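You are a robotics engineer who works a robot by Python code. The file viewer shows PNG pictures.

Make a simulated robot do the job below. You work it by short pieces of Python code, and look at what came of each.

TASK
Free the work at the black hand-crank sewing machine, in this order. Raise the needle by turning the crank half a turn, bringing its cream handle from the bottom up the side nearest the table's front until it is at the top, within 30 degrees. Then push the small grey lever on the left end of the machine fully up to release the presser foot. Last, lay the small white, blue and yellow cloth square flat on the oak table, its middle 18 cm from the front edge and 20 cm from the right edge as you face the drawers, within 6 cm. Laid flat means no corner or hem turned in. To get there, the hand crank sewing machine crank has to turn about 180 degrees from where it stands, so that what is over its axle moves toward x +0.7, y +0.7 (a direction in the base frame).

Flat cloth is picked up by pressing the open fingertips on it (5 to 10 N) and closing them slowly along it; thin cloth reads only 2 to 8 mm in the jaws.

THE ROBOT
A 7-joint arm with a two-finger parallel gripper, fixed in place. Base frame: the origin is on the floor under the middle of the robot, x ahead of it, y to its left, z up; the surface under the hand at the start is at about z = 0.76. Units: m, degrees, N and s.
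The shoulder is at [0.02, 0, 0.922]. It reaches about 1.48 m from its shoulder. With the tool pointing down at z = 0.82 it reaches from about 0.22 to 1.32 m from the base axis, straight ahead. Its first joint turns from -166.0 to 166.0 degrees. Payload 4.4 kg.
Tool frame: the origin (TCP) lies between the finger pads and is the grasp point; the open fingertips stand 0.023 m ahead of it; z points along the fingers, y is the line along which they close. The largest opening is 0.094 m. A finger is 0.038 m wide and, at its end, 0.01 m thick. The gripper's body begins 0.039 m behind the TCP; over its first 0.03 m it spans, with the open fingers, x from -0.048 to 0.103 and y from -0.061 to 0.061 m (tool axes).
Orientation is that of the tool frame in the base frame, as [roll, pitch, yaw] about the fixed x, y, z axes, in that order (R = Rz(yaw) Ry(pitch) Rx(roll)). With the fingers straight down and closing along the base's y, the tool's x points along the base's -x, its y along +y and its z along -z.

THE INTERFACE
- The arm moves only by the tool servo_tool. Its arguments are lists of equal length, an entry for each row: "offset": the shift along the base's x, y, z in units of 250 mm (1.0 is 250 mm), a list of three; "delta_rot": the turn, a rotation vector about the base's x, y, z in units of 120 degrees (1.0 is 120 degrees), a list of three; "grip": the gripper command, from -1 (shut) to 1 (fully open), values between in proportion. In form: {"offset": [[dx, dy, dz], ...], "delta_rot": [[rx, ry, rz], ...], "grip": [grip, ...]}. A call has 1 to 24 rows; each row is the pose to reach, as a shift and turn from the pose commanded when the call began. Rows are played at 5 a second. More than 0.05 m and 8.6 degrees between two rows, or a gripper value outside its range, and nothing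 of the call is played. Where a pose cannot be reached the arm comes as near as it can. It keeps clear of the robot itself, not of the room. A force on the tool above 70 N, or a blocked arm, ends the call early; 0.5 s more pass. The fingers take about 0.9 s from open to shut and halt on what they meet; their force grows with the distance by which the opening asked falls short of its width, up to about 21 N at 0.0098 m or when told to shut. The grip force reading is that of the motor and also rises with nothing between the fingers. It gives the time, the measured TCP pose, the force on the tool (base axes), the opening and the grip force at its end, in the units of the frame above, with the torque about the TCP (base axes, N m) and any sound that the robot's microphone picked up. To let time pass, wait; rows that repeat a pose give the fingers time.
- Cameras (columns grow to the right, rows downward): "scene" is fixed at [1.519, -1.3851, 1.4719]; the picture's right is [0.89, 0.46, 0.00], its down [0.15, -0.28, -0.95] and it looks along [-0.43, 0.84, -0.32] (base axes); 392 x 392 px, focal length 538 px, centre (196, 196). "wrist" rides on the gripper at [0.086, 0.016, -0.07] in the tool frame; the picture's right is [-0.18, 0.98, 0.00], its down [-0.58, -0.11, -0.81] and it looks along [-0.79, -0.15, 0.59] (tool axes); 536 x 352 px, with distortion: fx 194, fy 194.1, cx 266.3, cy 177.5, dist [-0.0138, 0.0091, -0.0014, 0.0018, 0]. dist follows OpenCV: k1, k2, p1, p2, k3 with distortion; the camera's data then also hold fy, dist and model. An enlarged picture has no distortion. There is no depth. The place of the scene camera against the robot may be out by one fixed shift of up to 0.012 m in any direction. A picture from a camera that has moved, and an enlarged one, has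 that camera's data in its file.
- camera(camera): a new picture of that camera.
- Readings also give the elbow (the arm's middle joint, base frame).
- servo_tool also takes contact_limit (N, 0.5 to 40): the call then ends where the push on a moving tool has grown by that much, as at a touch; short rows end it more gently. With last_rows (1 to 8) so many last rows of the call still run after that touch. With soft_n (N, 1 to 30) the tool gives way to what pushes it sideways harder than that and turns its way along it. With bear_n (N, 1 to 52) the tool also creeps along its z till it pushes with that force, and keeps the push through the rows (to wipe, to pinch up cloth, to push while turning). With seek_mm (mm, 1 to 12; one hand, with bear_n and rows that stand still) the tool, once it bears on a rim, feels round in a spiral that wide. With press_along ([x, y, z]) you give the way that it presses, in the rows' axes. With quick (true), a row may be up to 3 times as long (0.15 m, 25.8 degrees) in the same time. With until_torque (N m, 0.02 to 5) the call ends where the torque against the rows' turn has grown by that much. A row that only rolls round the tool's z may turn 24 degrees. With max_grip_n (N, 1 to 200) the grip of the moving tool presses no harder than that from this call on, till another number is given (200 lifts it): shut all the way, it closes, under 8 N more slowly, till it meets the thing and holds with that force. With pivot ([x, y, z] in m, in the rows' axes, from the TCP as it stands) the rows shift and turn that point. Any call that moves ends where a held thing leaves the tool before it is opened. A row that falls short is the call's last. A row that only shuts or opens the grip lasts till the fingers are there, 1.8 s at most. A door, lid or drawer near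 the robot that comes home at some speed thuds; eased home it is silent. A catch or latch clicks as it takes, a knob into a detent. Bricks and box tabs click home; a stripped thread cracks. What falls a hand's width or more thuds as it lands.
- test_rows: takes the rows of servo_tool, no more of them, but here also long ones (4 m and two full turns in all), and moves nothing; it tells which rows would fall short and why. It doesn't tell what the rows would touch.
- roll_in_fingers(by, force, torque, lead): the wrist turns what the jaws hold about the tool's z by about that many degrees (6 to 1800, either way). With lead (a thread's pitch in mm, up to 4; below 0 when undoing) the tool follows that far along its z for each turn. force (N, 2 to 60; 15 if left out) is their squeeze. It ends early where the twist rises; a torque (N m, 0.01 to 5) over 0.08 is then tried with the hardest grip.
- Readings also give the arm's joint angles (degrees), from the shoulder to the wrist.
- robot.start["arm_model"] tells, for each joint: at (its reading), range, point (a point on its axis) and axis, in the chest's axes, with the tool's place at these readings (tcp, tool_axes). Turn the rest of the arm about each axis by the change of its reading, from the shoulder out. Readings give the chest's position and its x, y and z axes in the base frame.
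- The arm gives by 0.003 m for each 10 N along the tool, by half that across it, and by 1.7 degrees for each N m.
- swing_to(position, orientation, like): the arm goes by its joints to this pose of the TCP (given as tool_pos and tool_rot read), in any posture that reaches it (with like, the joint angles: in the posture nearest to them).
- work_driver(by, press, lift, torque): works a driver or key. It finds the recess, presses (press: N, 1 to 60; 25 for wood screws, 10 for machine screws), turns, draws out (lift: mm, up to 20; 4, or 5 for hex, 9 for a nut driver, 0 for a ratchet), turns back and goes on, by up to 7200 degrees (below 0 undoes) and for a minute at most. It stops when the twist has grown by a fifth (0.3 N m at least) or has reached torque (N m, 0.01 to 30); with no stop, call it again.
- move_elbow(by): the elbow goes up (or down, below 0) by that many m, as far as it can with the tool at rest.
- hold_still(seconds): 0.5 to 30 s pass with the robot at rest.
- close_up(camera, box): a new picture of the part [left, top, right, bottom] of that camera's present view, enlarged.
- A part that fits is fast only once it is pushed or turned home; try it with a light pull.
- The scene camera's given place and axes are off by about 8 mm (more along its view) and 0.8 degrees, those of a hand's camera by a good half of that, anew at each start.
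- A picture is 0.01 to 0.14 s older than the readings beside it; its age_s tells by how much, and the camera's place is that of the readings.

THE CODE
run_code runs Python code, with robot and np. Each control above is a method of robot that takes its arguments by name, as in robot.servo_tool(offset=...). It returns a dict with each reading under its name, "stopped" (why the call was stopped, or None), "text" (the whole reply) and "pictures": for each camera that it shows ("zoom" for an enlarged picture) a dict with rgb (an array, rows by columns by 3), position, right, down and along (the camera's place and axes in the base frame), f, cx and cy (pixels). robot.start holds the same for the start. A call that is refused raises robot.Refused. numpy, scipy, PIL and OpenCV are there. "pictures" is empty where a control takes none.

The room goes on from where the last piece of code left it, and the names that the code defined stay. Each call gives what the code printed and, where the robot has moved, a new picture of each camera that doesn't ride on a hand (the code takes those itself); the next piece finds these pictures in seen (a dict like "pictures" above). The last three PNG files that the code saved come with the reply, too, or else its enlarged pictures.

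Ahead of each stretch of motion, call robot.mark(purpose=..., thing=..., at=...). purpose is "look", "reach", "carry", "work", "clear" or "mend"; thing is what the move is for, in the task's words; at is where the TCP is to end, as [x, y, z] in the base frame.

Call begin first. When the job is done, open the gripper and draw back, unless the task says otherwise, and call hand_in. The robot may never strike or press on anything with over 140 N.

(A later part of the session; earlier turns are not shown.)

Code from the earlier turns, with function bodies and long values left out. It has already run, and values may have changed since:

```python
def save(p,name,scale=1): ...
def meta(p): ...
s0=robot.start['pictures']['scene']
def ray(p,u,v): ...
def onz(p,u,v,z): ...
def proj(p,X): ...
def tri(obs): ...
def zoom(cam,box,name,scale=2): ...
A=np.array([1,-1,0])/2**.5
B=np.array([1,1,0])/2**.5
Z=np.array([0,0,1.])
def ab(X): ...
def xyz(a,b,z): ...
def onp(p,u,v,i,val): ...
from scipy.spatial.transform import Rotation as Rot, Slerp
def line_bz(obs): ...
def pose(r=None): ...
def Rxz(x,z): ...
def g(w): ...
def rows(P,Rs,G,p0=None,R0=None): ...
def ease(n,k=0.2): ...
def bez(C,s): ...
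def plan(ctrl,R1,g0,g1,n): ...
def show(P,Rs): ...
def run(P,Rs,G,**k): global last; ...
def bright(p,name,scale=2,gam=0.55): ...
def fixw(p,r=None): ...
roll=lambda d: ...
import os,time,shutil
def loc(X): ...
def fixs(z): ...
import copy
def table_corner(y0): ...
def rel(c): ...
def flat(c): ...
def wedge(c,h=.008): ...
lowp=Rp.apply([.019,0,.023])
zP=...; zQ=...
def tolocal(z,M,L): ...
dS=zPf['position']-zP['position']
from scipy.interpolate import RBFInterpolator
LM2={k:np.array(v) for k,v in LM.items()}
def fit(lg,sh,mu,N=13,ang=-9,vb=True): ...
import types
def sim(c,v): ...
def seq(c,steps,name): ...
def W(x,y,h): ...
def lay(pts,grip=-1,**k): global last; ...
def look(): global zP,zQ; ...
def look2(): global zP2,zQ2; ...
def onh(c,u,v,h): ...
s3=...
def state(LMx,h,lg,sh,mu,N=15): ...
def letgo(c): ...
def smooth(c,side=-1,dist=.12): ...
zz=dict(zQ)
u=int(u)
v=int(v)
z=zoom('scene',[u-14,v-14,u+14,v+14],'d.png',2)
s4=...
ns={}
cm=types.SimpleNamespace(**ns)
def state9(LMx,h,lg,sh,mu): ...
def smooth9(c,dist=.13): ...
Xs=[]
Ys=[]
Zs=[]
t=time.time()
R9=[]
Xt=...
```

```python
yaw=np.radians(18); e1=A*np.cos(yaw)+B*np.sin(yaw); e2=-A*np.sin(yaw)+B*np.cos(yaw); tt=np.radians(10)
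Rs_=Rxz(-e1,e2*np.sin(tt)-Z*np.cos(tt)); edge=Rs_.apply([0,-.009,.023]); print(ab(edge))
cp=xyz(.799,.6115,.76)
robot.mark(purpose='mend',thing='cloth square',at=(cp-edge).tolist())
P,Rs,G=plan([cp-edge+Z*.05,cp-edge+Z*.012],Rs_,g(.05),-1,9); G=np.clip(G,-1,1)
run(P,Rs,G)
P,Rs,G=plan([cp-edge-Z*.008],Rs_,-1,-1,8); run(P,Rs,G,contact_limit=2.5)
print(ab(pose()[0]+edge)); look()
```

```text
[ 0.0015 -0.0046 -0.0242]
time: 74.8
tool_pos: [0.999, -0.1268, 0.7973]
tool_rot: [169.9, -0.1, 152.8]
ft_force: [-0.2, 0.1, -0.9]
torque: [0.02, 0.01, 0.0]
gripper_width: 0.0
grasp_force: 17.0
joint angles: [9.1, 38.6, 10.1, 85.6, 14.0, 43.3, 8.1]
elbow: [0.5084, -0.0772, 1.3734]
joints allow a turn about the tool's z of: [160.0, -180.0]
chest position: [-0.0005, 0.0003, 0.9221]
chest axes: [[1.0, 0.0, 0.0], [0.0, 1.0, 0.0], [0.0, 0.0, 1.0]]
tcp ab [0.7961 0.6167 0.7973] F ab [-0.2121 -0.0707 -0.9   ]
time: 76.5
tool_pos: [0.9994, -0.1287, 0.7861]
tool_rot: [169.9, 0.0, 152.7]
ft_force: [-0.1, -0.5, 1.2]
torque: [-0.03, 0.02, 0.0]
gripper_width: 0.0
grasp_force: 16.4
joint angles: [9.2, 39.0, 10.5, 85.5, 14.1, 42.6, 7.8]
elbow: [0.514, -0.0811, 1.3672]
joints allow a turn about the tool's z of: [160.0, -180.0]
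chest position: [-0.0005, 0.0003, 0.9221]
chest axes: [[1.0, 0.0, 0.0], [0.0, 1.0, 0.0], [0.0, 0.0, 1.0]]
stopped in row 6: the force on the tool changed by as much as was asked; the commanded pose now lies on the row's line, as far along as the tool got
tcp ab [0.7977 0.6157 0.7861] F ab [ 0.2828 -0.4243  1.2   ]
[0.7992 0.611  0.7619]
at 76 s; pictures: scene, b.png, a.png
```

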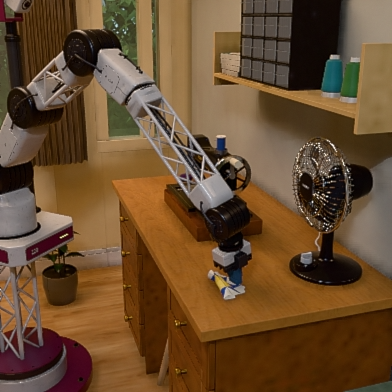

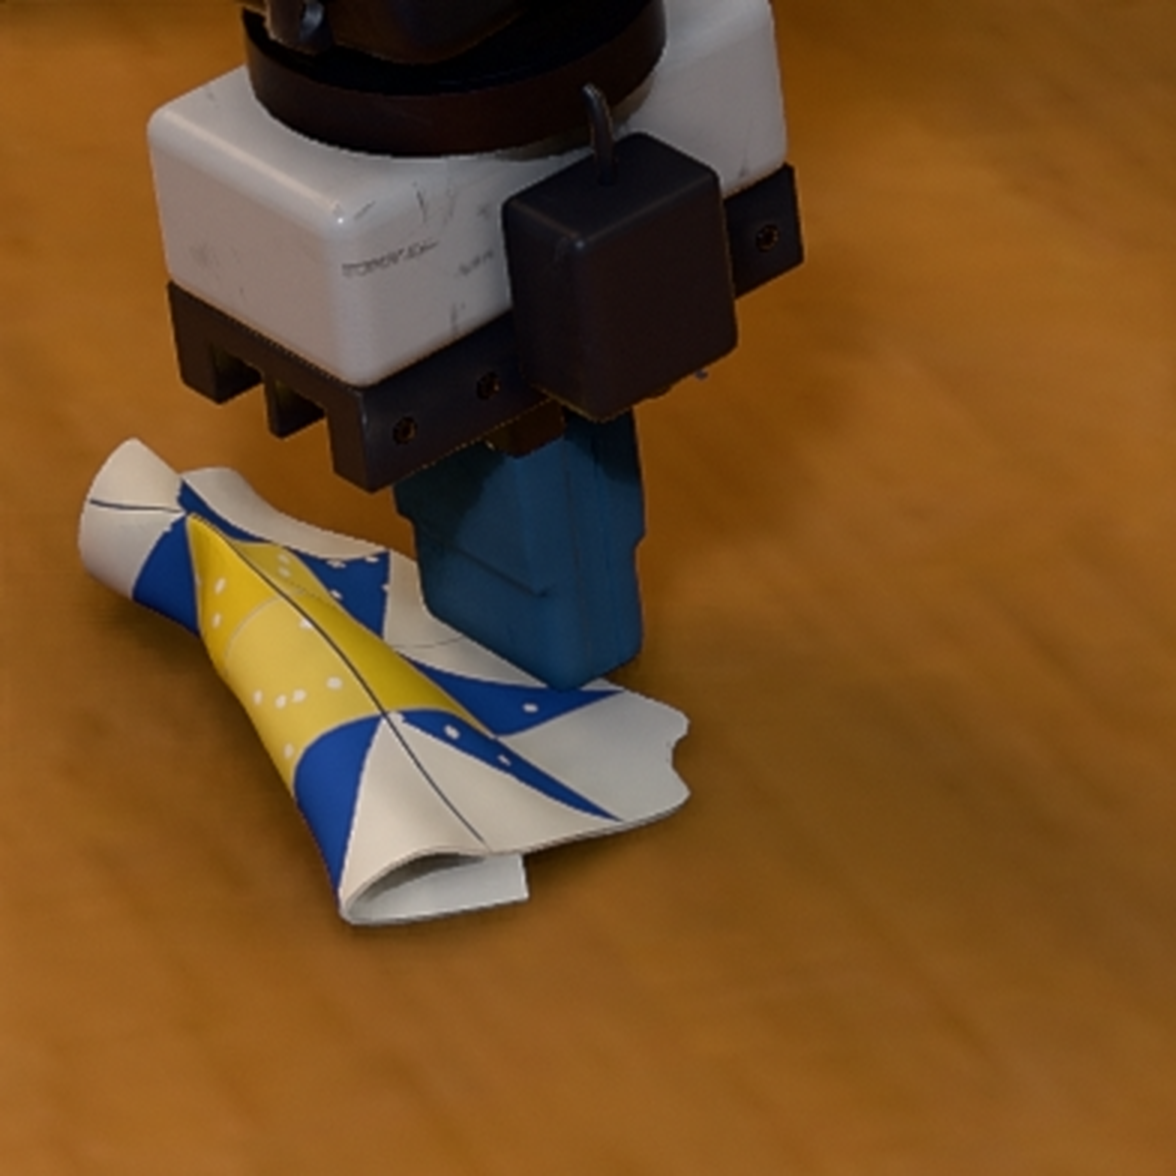

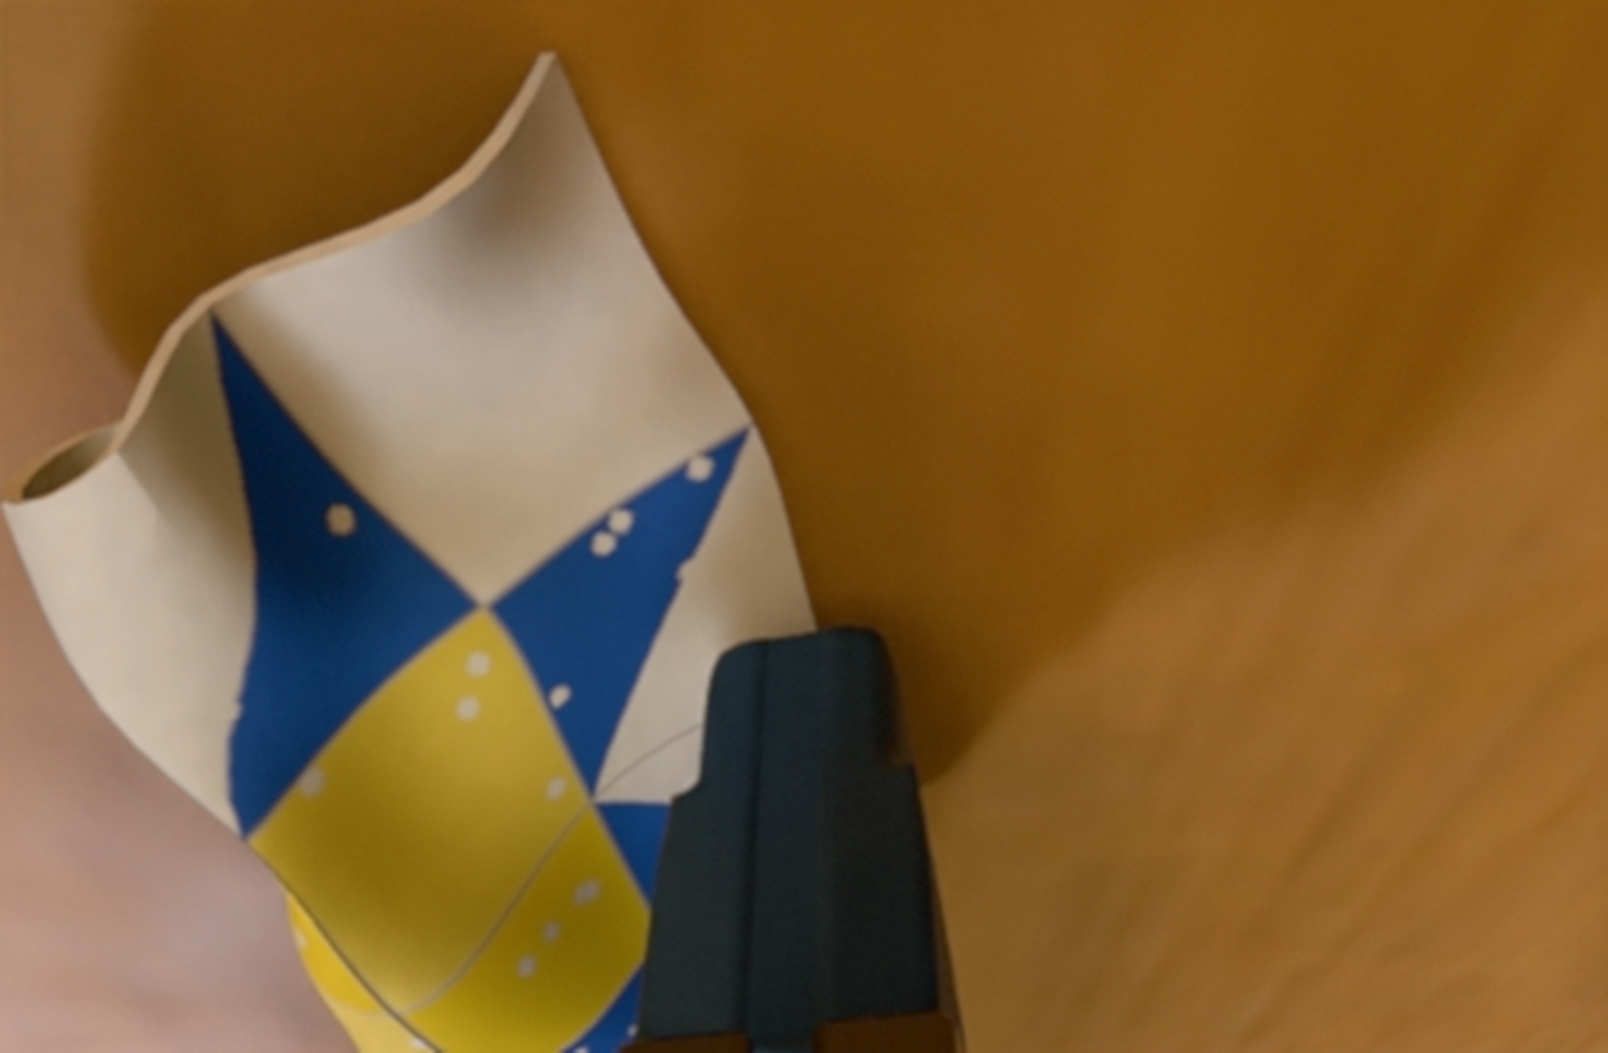

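```python
p0,R0=pose(); end=p0+xyz(-.006,.07,0)
robot.mark(purpose='mend',thing='cloth square',at=end.tolist())
P,Rs,G=plan([end],Rot.from_euler('z',-8,degrees=True)*R0,-1,-1,12)
run(P,Rs,G,bear_n=4,press_along=[0,0,-1])
def look(c=None,hw=42):
    global zP,zQ
    u,v=proj(s0,c if c is not None else pose()[0]*np.array([1,1,0])+xyz(0,-.04,.775)); u=int(u);v=int(v)
    zP=zoom('scene',[u-hw,v-hw,u+hw,v+hw],'b.png',3); zP=dict(zP); zP['position']=zP['position']+dS
    zQ=fixw(robot.camera(camera='wrist')['pictures']['wrist']); bright(zQ,'a.png',3,.8)
look()
```

```text
time: 79.2
tool_pos: [1.0441, -0.0758, 0.7857]
tool_rot: [170.1, 0.1, 145.3]
ft_force: [-0.5, -1.7, 4.6]
torque: [-0.06, 0.06, 0.0]
gripper_width: 0.0
grasp_force: 16.7
joint angles: [5.7, 41.8, 9.5, 81.4, 12.7, 43.0, 20.1]
elbow: [0.5356, -0.0526, 1.3471]
joints allow a turn about the tool's z of: [150.0, -190.0]
chest position: [-0.0005, 0.0003, 0.9221]
chest axes: [[1.0, 0.0, 0.0], [0.0, 1.0, 0.0], [0.0, 0.0, 1.0]]
tcp ab [0.7919 0.6847 0.7857] F ab [ 0.8485 -1.5556  4.6   ]
at 79 s; pictures: scene, b.png, a.png
```

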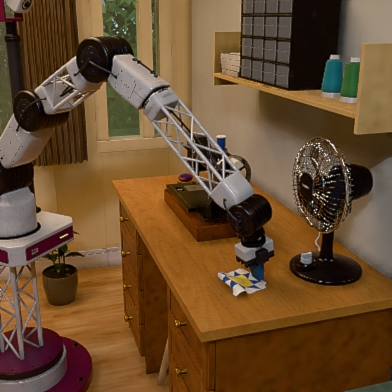

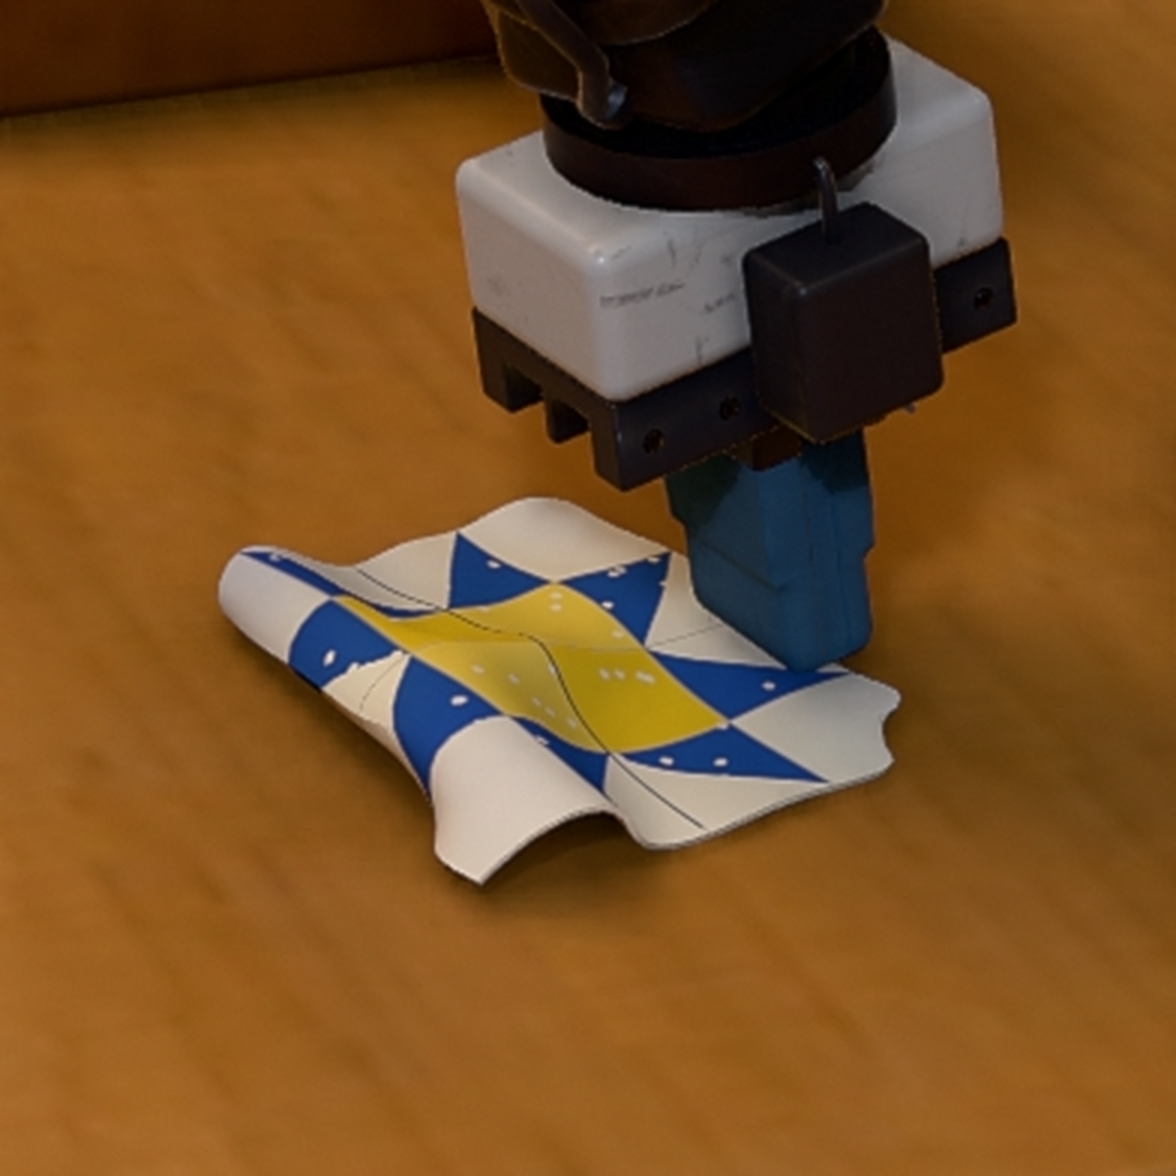

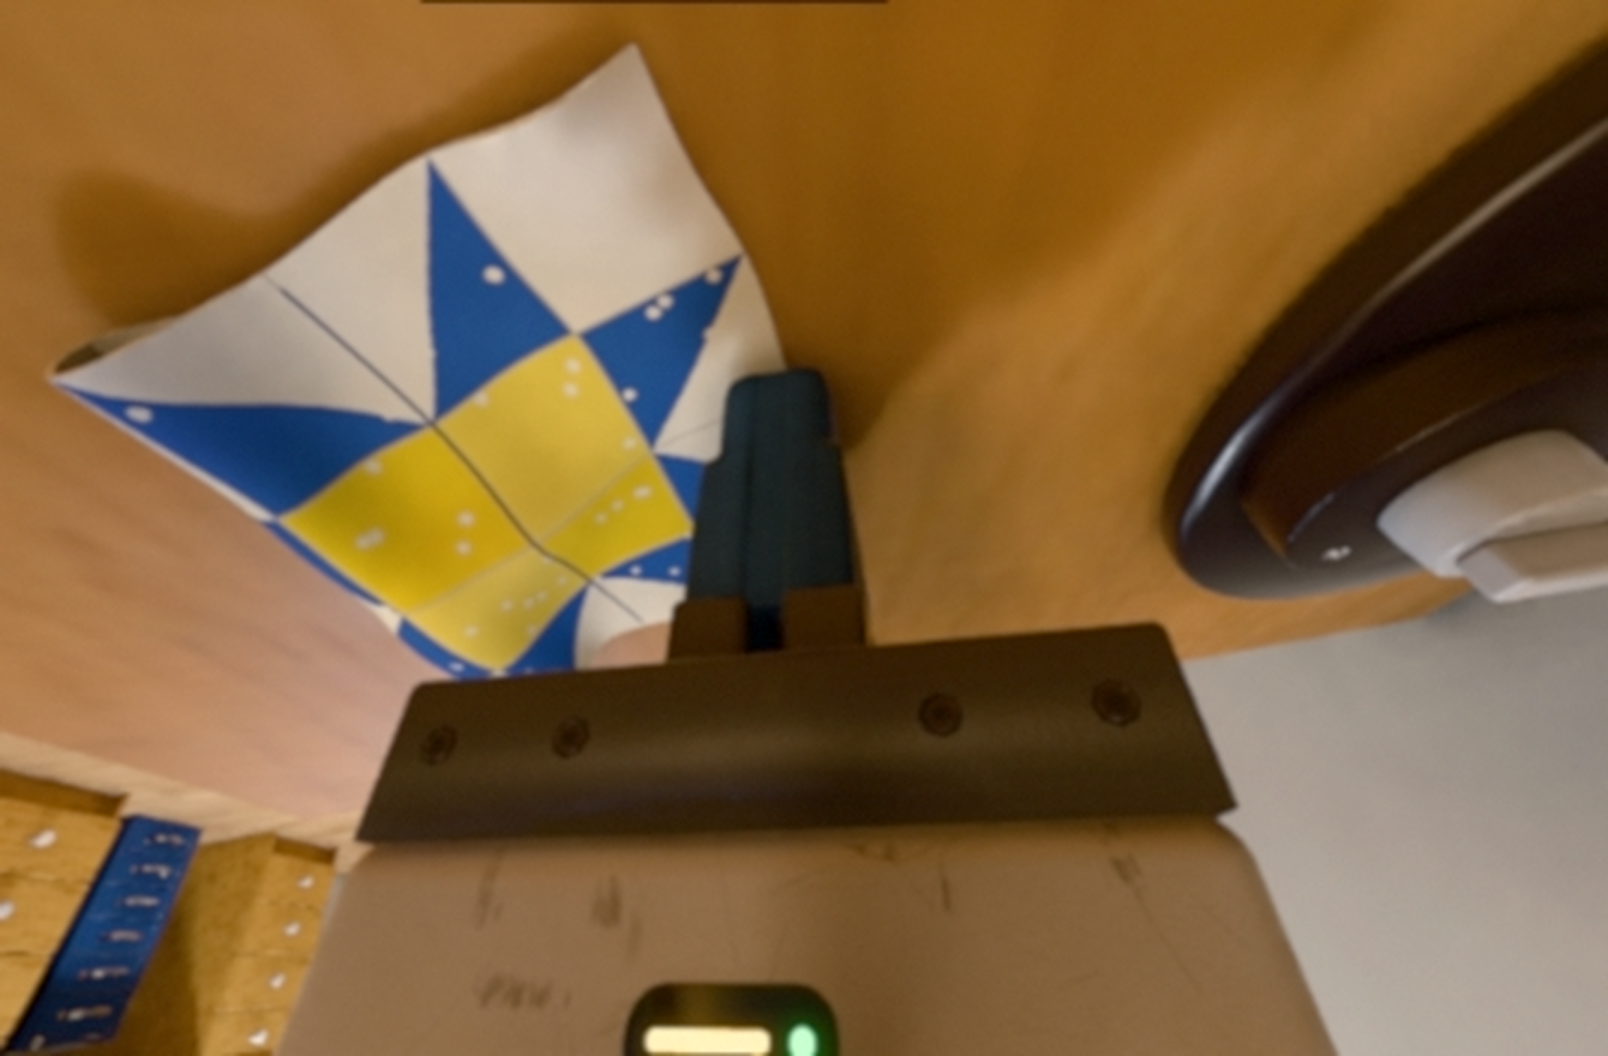

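```python
print('fan base edge',ab(onz(zQ,1175/3,530/3,.765)))
p0,R0=pose(); end=p0+xyz(.002,.045,0)
robot.mark(purpose='mend',thing='cloth square',at=end.tolist())
P,Rs,G=plan([end],Rot.from_euler('z',-8,degrees=True)*R0,-1,-1,8)
run(P,Rs,G,bear_n=4,press_along=[0,0,-1]); look()
```

```text
fan base edge [0.8466 0.8089 0.765 ]
time: 81.1
tool_pos: [1.0767, -0.0448, 0.7856]
tool_rot: [170.0, 0.0, 137.0]
ft_force: [-0.8, -0.8, 3.7]
torque: [-0.07, 0.04, 0.0]
gripper_width: 0.0
grasp_force: 17.0
joint angles: [3.7, 44.1, 8.6, 78.1, 11.2, 43.4, 31.5]
elbow: [0.5514, -0.0349, 1.3322]
joints allow a turn about the tool's z of: [140.0, -200.0]
chest position: [-0.0005, 0.0003, 0.9221]
chest axes: [[1.0, -0.0001, 0.0], [0.0001, 1.0, 0.0], [0.0, 0.0, 1.0]]
tcp ab [0.793  0.7297 0.7856] F ab [ 0.     -1.1314  3.7   ]
at 81 s; pictures: scene, b.png, a.png
```

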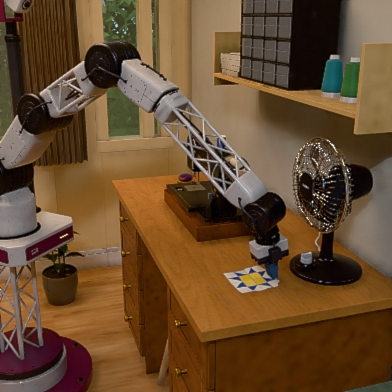

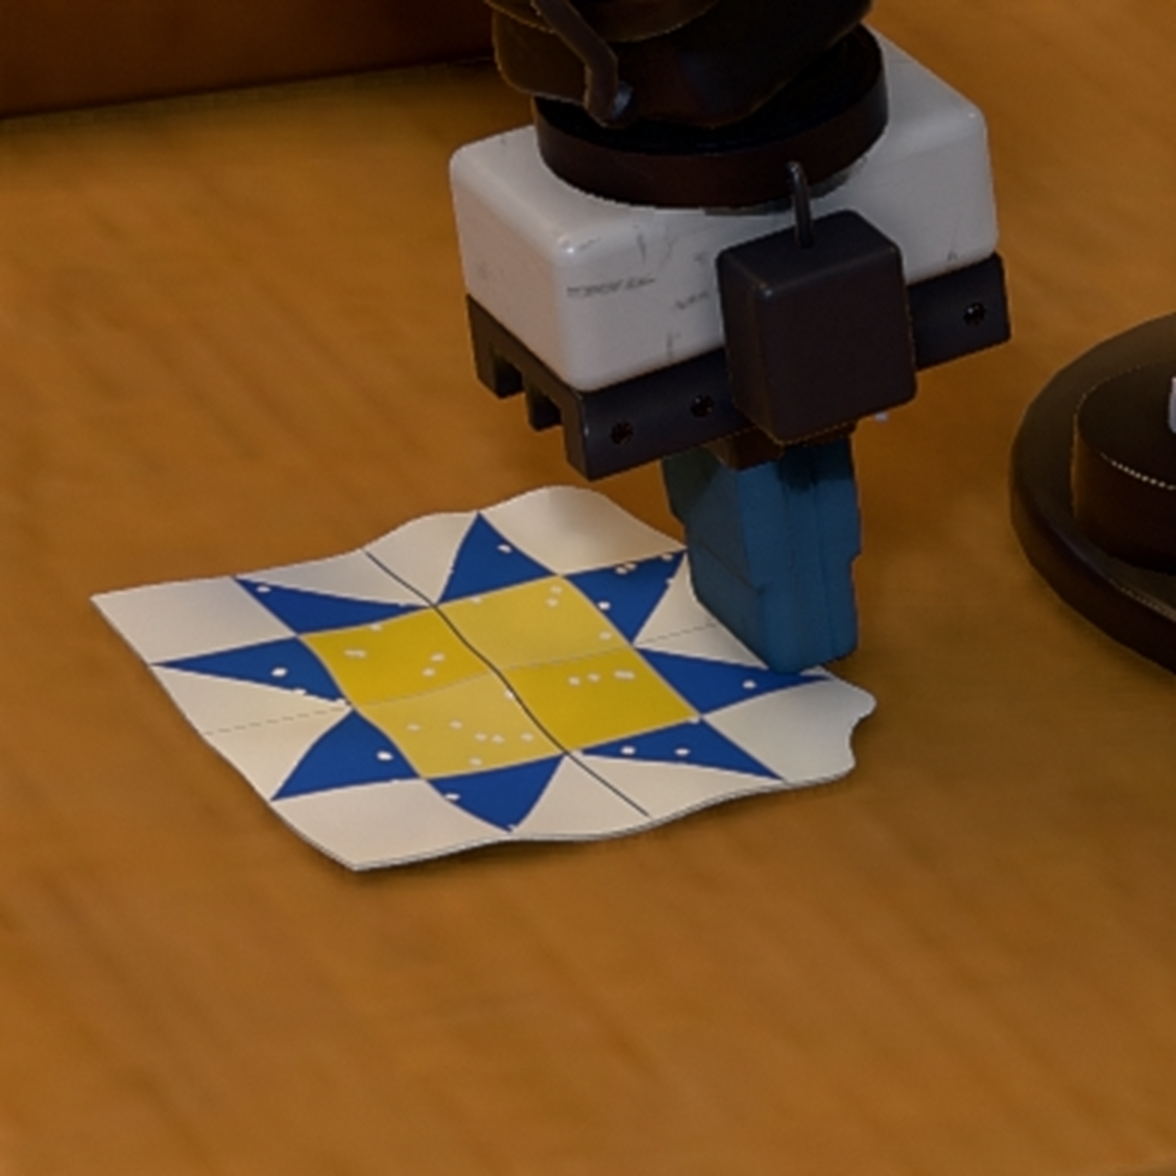

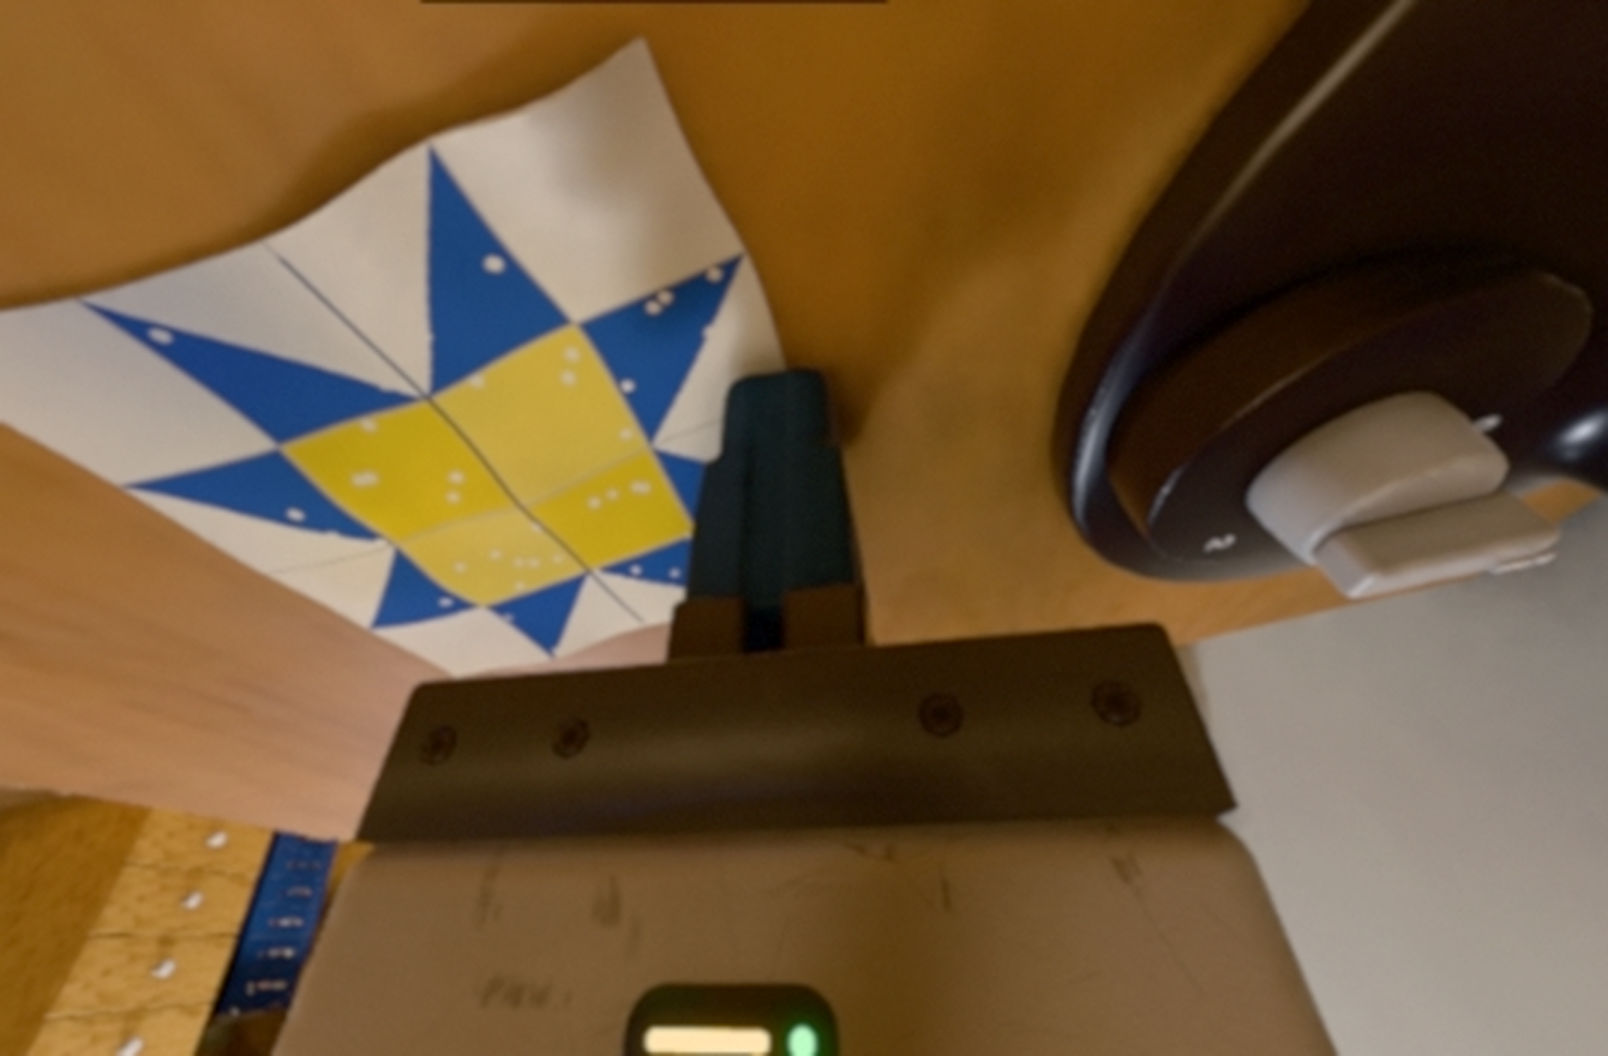

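```python
for n,(u,v) in dict(FR=(91,598),BR=(353,867),FL=(590,490),cen=(497,672),Bmid=(655,822),foldA=(876,703),foldB=(853,765)).items(): print(n,ab(onz(zP,u/3,v/3,.761)))
Rv=Rxz(-A,-Z); tipv=Rv.apply([0,0,.023]); cp=xyz(.793,.666,.76)
robot.mark(purpose='mend',thing='cloth square',at=(cp-tipv).tolist())
p0,R0=pose()
P,Rs,G=plan([p0+Z*.03,cp-tipv+Z*.035,cp-tipv+Z*.012],Rv,-1,g(.07),10)
G=[-1+(g(.07)+1)*np.clip((x-.3)/.6,0,1) for x in ease(10)]
run(P,Rs,G)
P,Rs,G=plan([cp-tipv-Z*.006],Rv,g(.07),g(.07),7); run(P,Rs,G,contact_limit=2.5)
look(xyz(.83,.67,.77))
```

```text
FR [0.7363 0.6052 0.761 ]
BR [0.8588 0.6131 0.761 ]
FL [0.7214 0.7246 0.761 ]
cen [0.7926 0.6721 0.761 ]
Bmid [0.8602 0.6761 0.761 ]
foldA [0.8284 0.7394 0.761 ]
foldB [0.8508 0.7233 0.761 ]
time: 83.4
tool_pos: [1.0318, -0.0903, 0.7929]
tool_rot: [-180.0, 0.2, 134.9]
ft_force: [-0.1, 0.6, -0.4]
torque: [-0.01, 0.03, 0.02]
gripper_width: 0.0701
grasp_force: 0.0
joint angles: [5.1, 41.7, 9.2, 80.9, -0.2, 48.0, 40.2]
elbow: [0.5368, -0.0471, 1.3493]
joints allow a turn about the tool's z of: [130.0, -210.0]
chest position: [-0.0005, 0.0003, 0.9221]
chest axes: [[1.0, -0.0001, 0.0], [0.0001, 1.0, 0.0], [0.0, 0.0, 1.0]]
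tcp ab [0.7934 0.6657 0.7929] F ab [-0.495   0.3536 -0.4   ]
time: 85.1
tool_pos: [1.0316, -0.0903, 0.7846]
tool_rot: [-180.0, 0.2, 134.9]
ft_force: [-0.1, 0.4, 0.9]
torque: [-0.05, 0.04, -0.02]
gripper_width: 0.0703
grasp_force: 0.0
joint angles: [5.0, 42.1, 9.4, 80.8, -0.2, 47.6, 40.2]
elbow: [0.5393, -0.046, 1.3478]
joints allow a turn about the tool's z of: [130.0, -210.0]
chest position: [-0.0005, 0.0003, 0.9221]
chest axes: [[1.0, 0.0, 0.0], [0.0, 1.0, 0.0], [0.0, 0.0, 1.0]]
stopped in row 6: the force on the tool changed by as much as was asked; the commanded pose now lies on the row's line, as far along as the tool got
tcp ab [0.7933 0.6656 0.7846] F ab [-0.3536  0.2121  0.9   ]
at 85 s; pictures: scene, b.png, a.png
```

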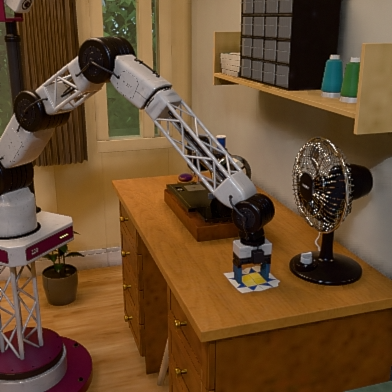

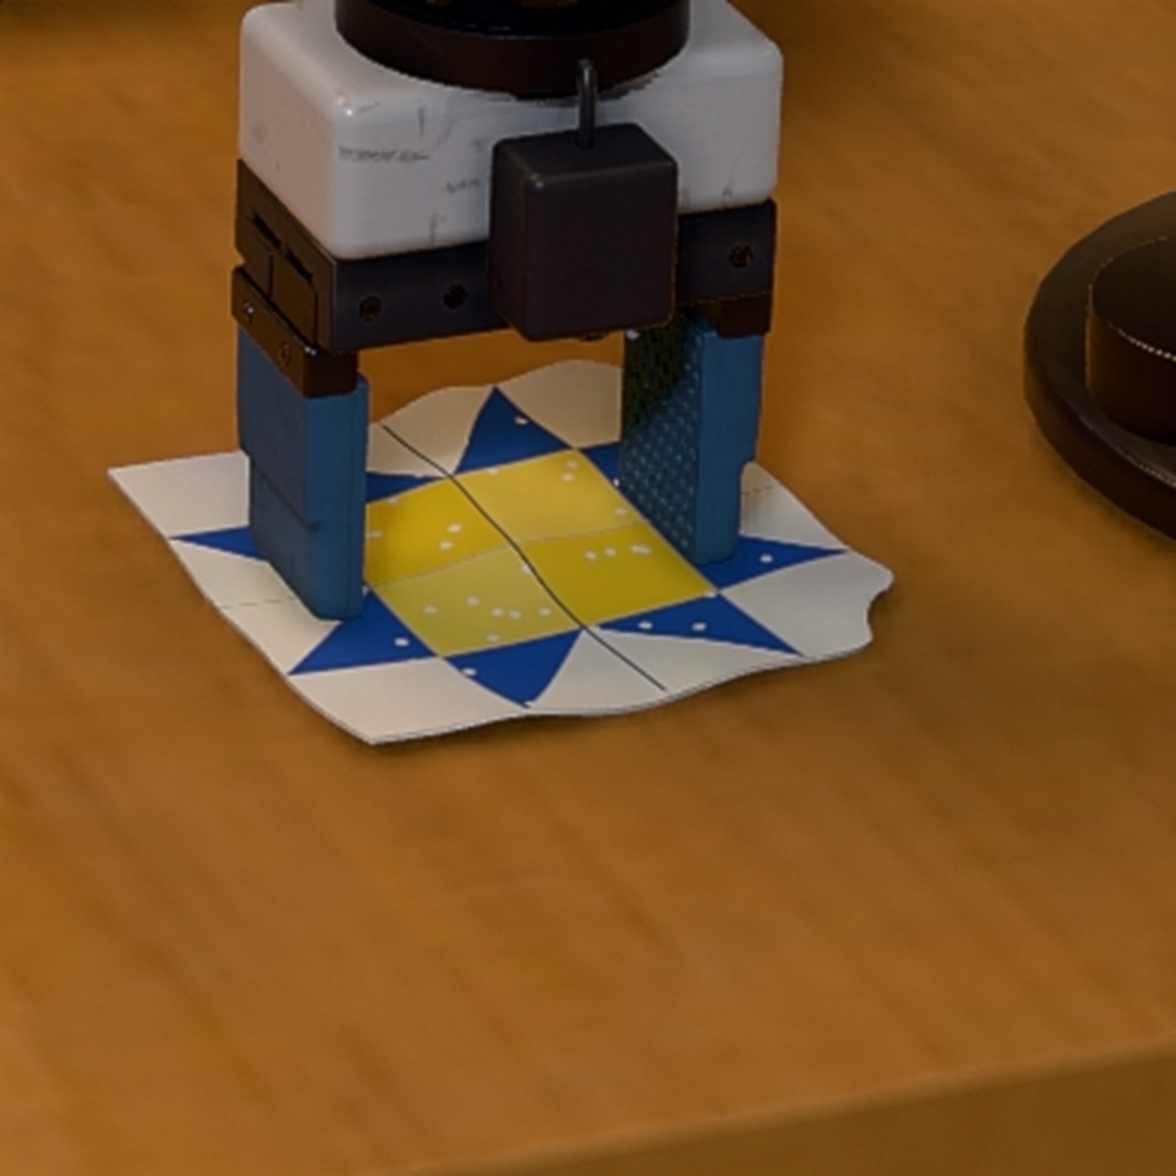

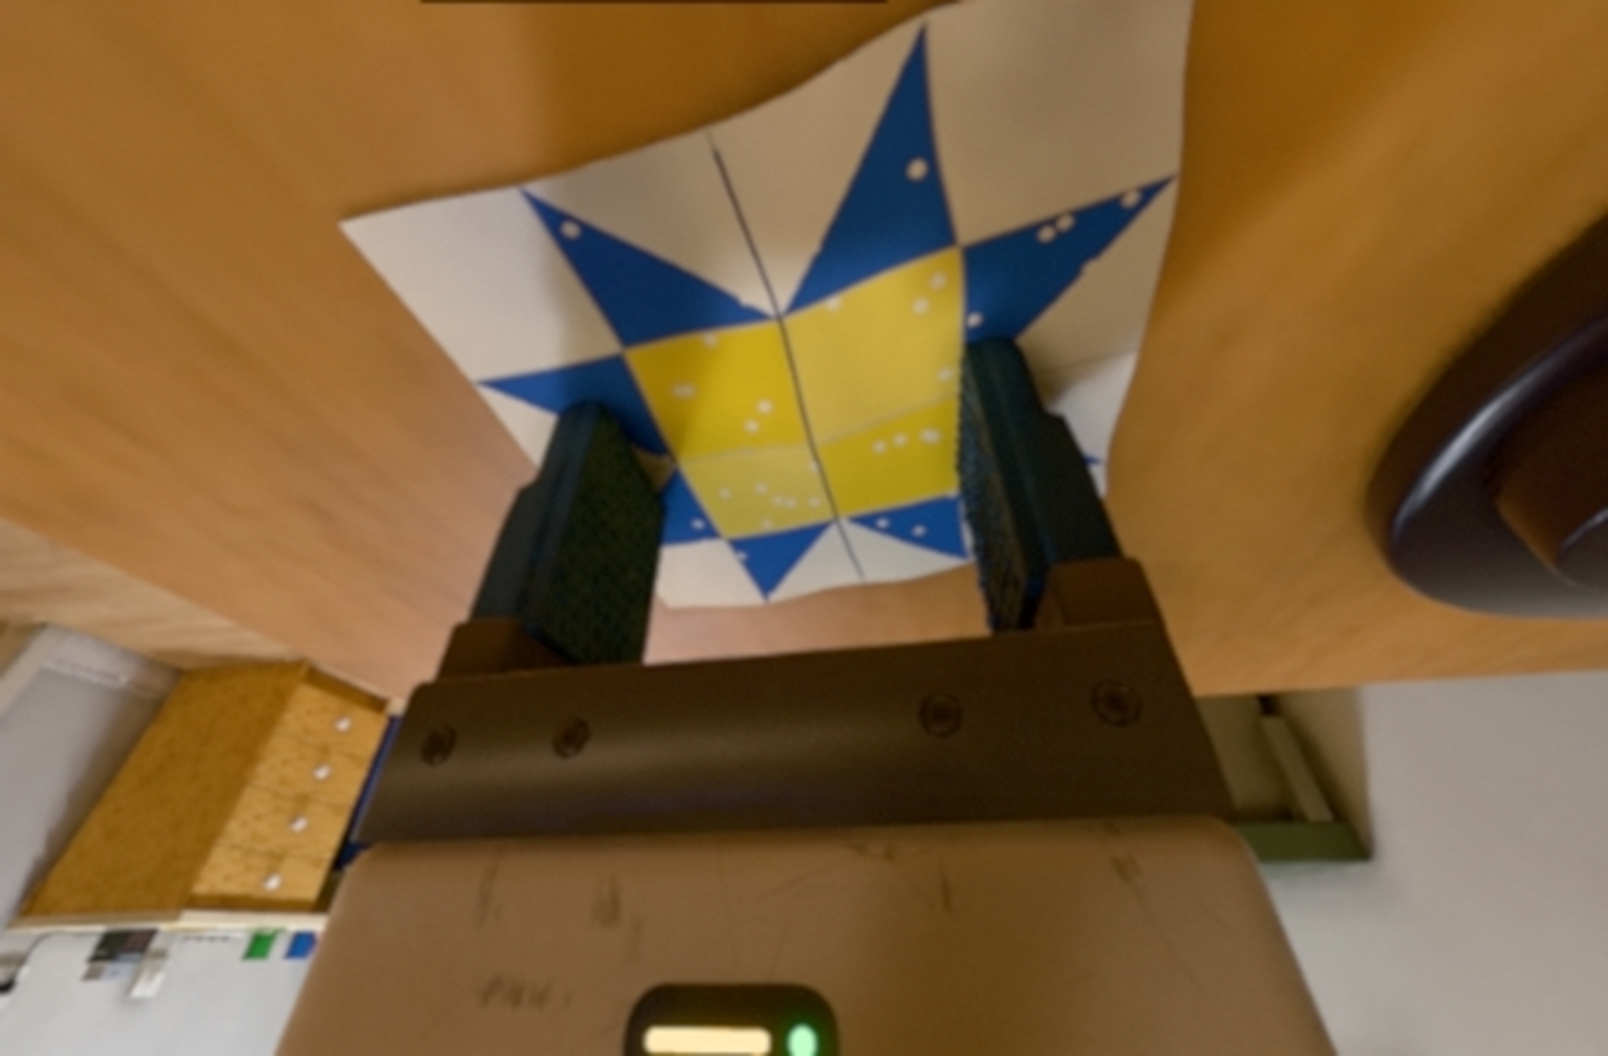

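```python
print('edge',ab(onz(zP,800/3,1102/3,.759)),ab(onz(zP,1170/3,1036/3,.759)))
p0,R0=pose(); end=xyz(.938,.63,p0[2]); Re=Rot.from_euler('z',-45,degrees=True)*R0
robot.mark(purpose='mend',thing='cloth square',at=end.tolist())
P,Rs,G=plan([end],Re,g(.07),g(.07),16)
run([p0]+P,[R0]+Rs,[G[0]]+G,bear_n=5,press_along=[0,0,-1]); look(xyz(.97,.63,.77))
```

```text
edge [1.0002 0.6373 0.759 ] [1.0004 0.7103 0.759 ]
time: 89.0
tool_pos: [1.1087, -0.2169, 0.7851]
tool_rot: [-179.9, -0.1, 90.1]
ft_force: [-0.4, 0.8, 5.0]
torque: [0.03, 0.0, 0.01]
gripper_width: 0.0703
grasp_force: 0.3
joint angles: [11.3, 50.7, 6.4, 67.9, 0.1, 55.2, 78.6]
elbow: [0.578, -0.1107, 1.2807]
joints allow a turn about the tool's z of: [90.0, -250.0]
chest position: [-0.0005, 0.0003, 0.9221]
chest axes: [[1.0, 0.0, 0.0], [0.0, 1.0, 0.0], [0.0, 0.0, 1.0]]
tcp ab [0.9373 0.6306 0.7851] F ab [-0.8485  0.2828  5.    ]
at 89 s; pictures: scene, b.png, a.png
```

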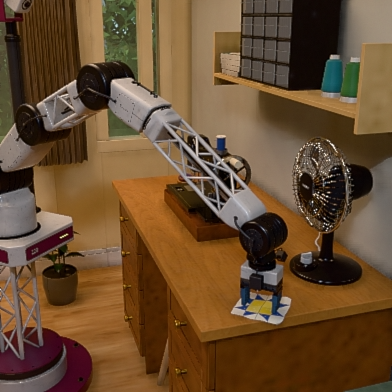

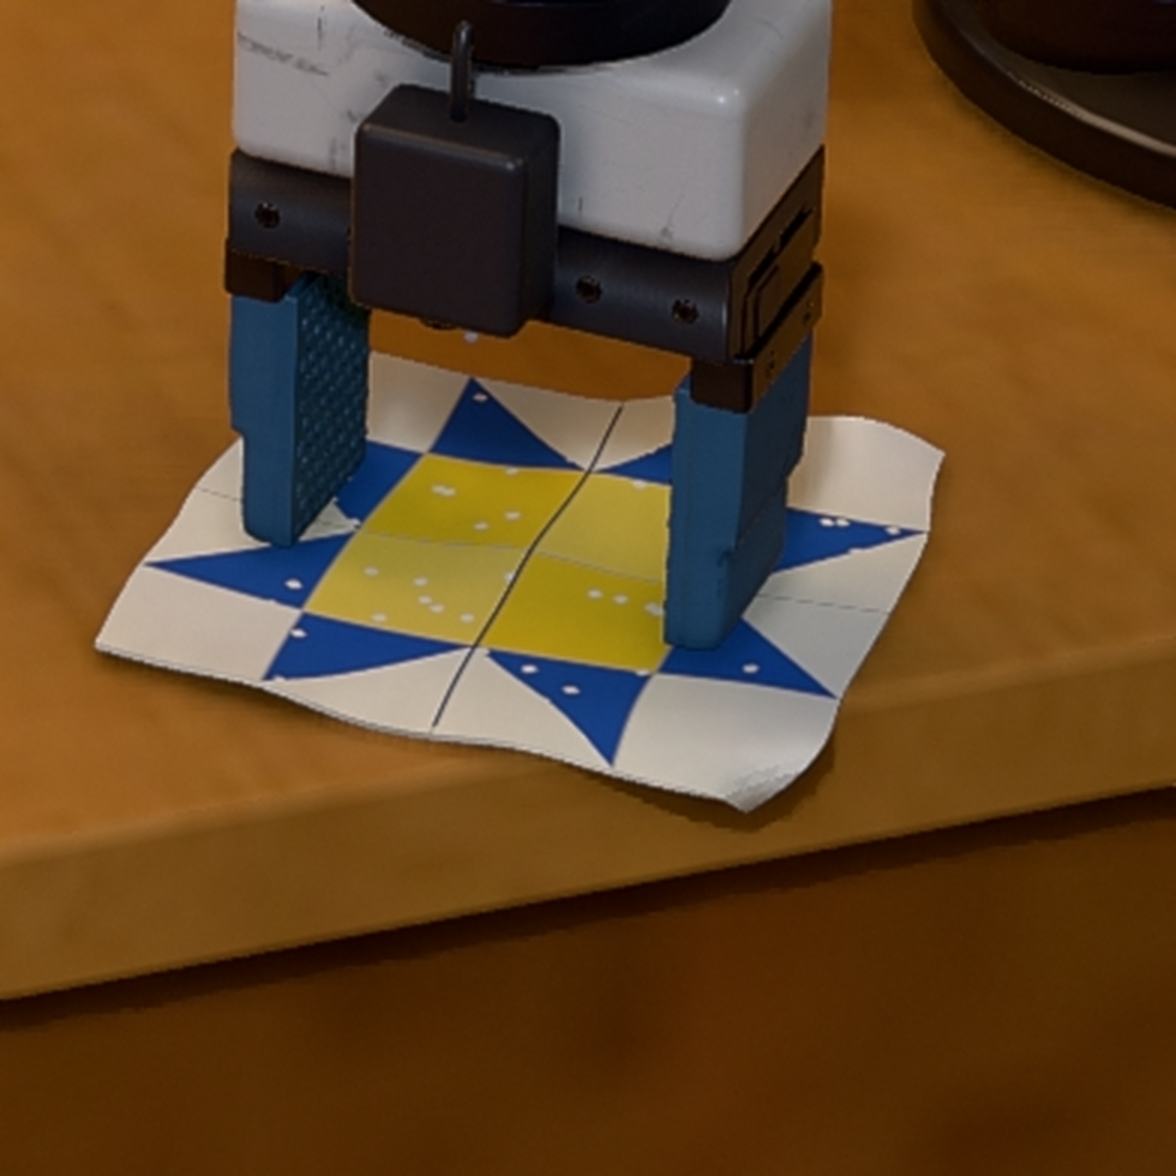

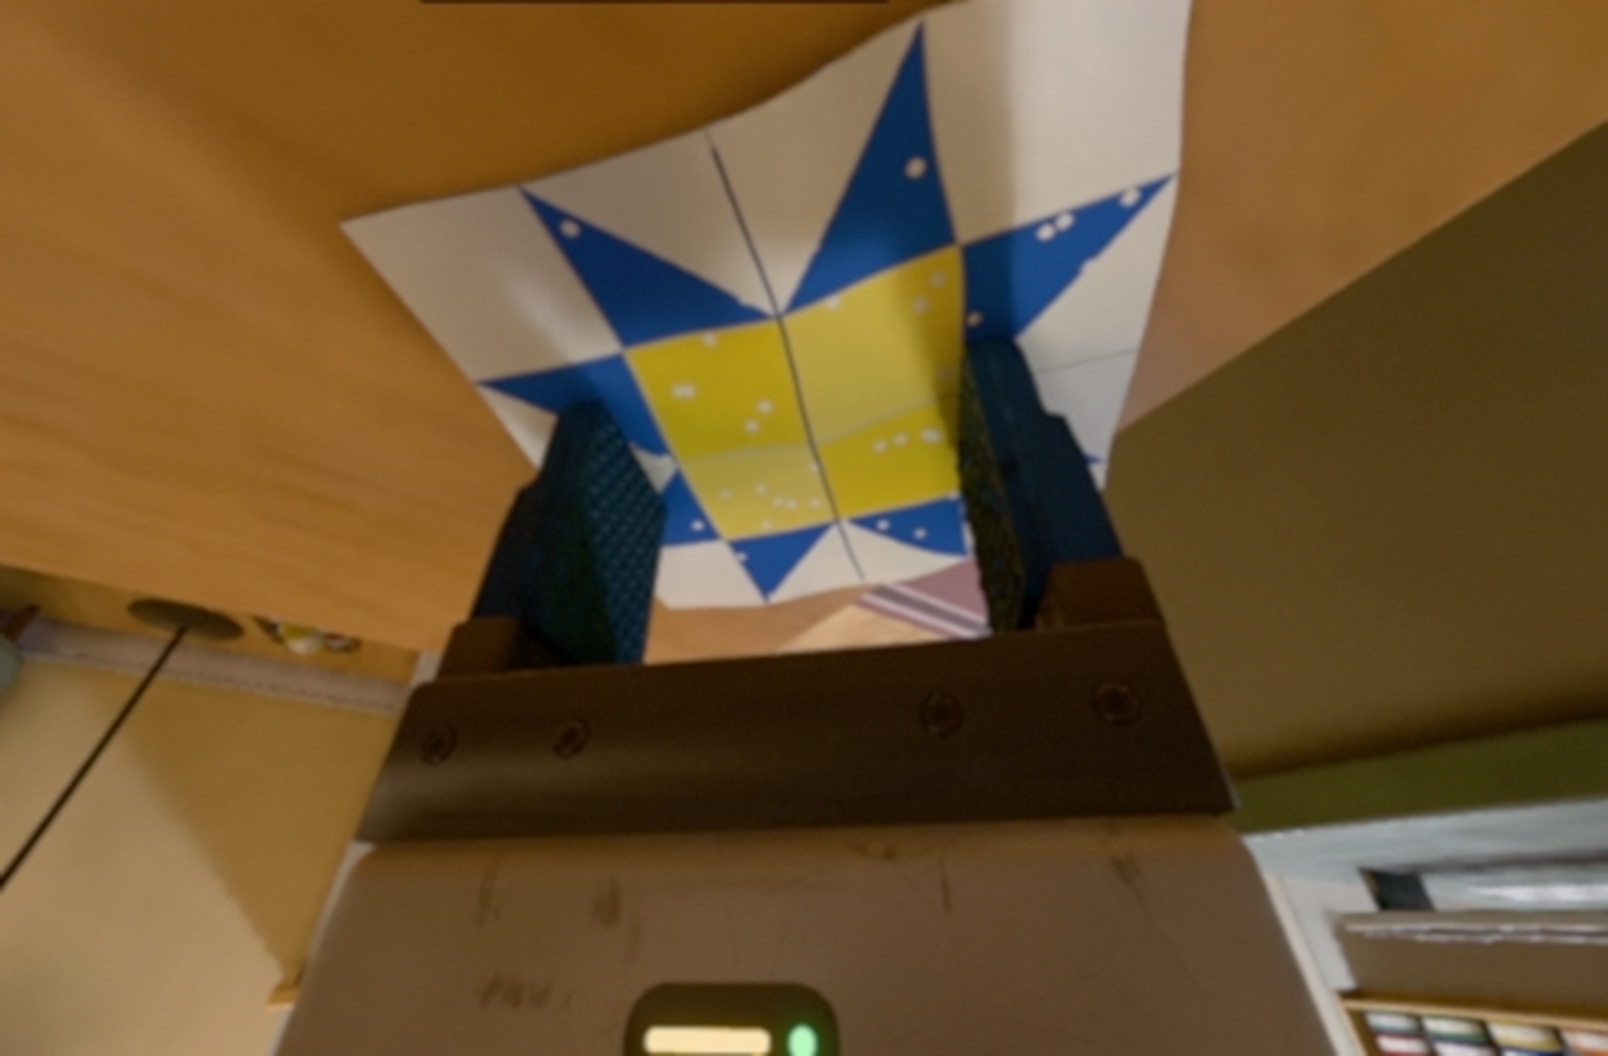

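```python
u,v=proj(s0,xyz(1.01,.645,.755)); u=int(u);v=int(v)
z=zoom('scene',[u-16,v-16,u+16,v+16],'c.png',2)
p0,R0=pose(); end=p0+xyz(-.035,0,0)
robot.mark(purpose='carry',thing='cloth square',at=xyz(.799,.624,p0[2]).tolist())
P,Rs,G=plan([end],R0,g(.07),g(.07),8)
run(P,Rs,G,bear_n=5,press_along=[0,0,-1]); look(xyz(.95,.63,.77))
```

```text
time: 91.0
tool_pos: [1.0847, -0.1927, 0.7837]
tool_rot: [180.0, 0.0, 90.1]
ft_force: [0.1, -0.9, 5.0]
torque: [-0.03, 0.1, 0.01]
gripper_width: 0.0698
grasp_force: 0.1
joint angles: [10.3, 47.7, 7.8, 71.8, 0.1, 52.7, 79.6]
elbow: [0.5669, -0.0982, 1.2992]
joints allow a turn about the tool's z of: [90.0, -250.0]
chest position: [-0.0005, 0.0003, 0.9221]
chest axes: [[1.0, 0.0, 0.0], [0.0, 1.0, 0.0], [0.0, 0.0, 1.0]]
tcp ab [0.9033 0.6307 0.7837] F ab [ 0.7071 -0.5657  5.    ]
at 91 s; pictures: scene, c.png, b.png, a.png
```

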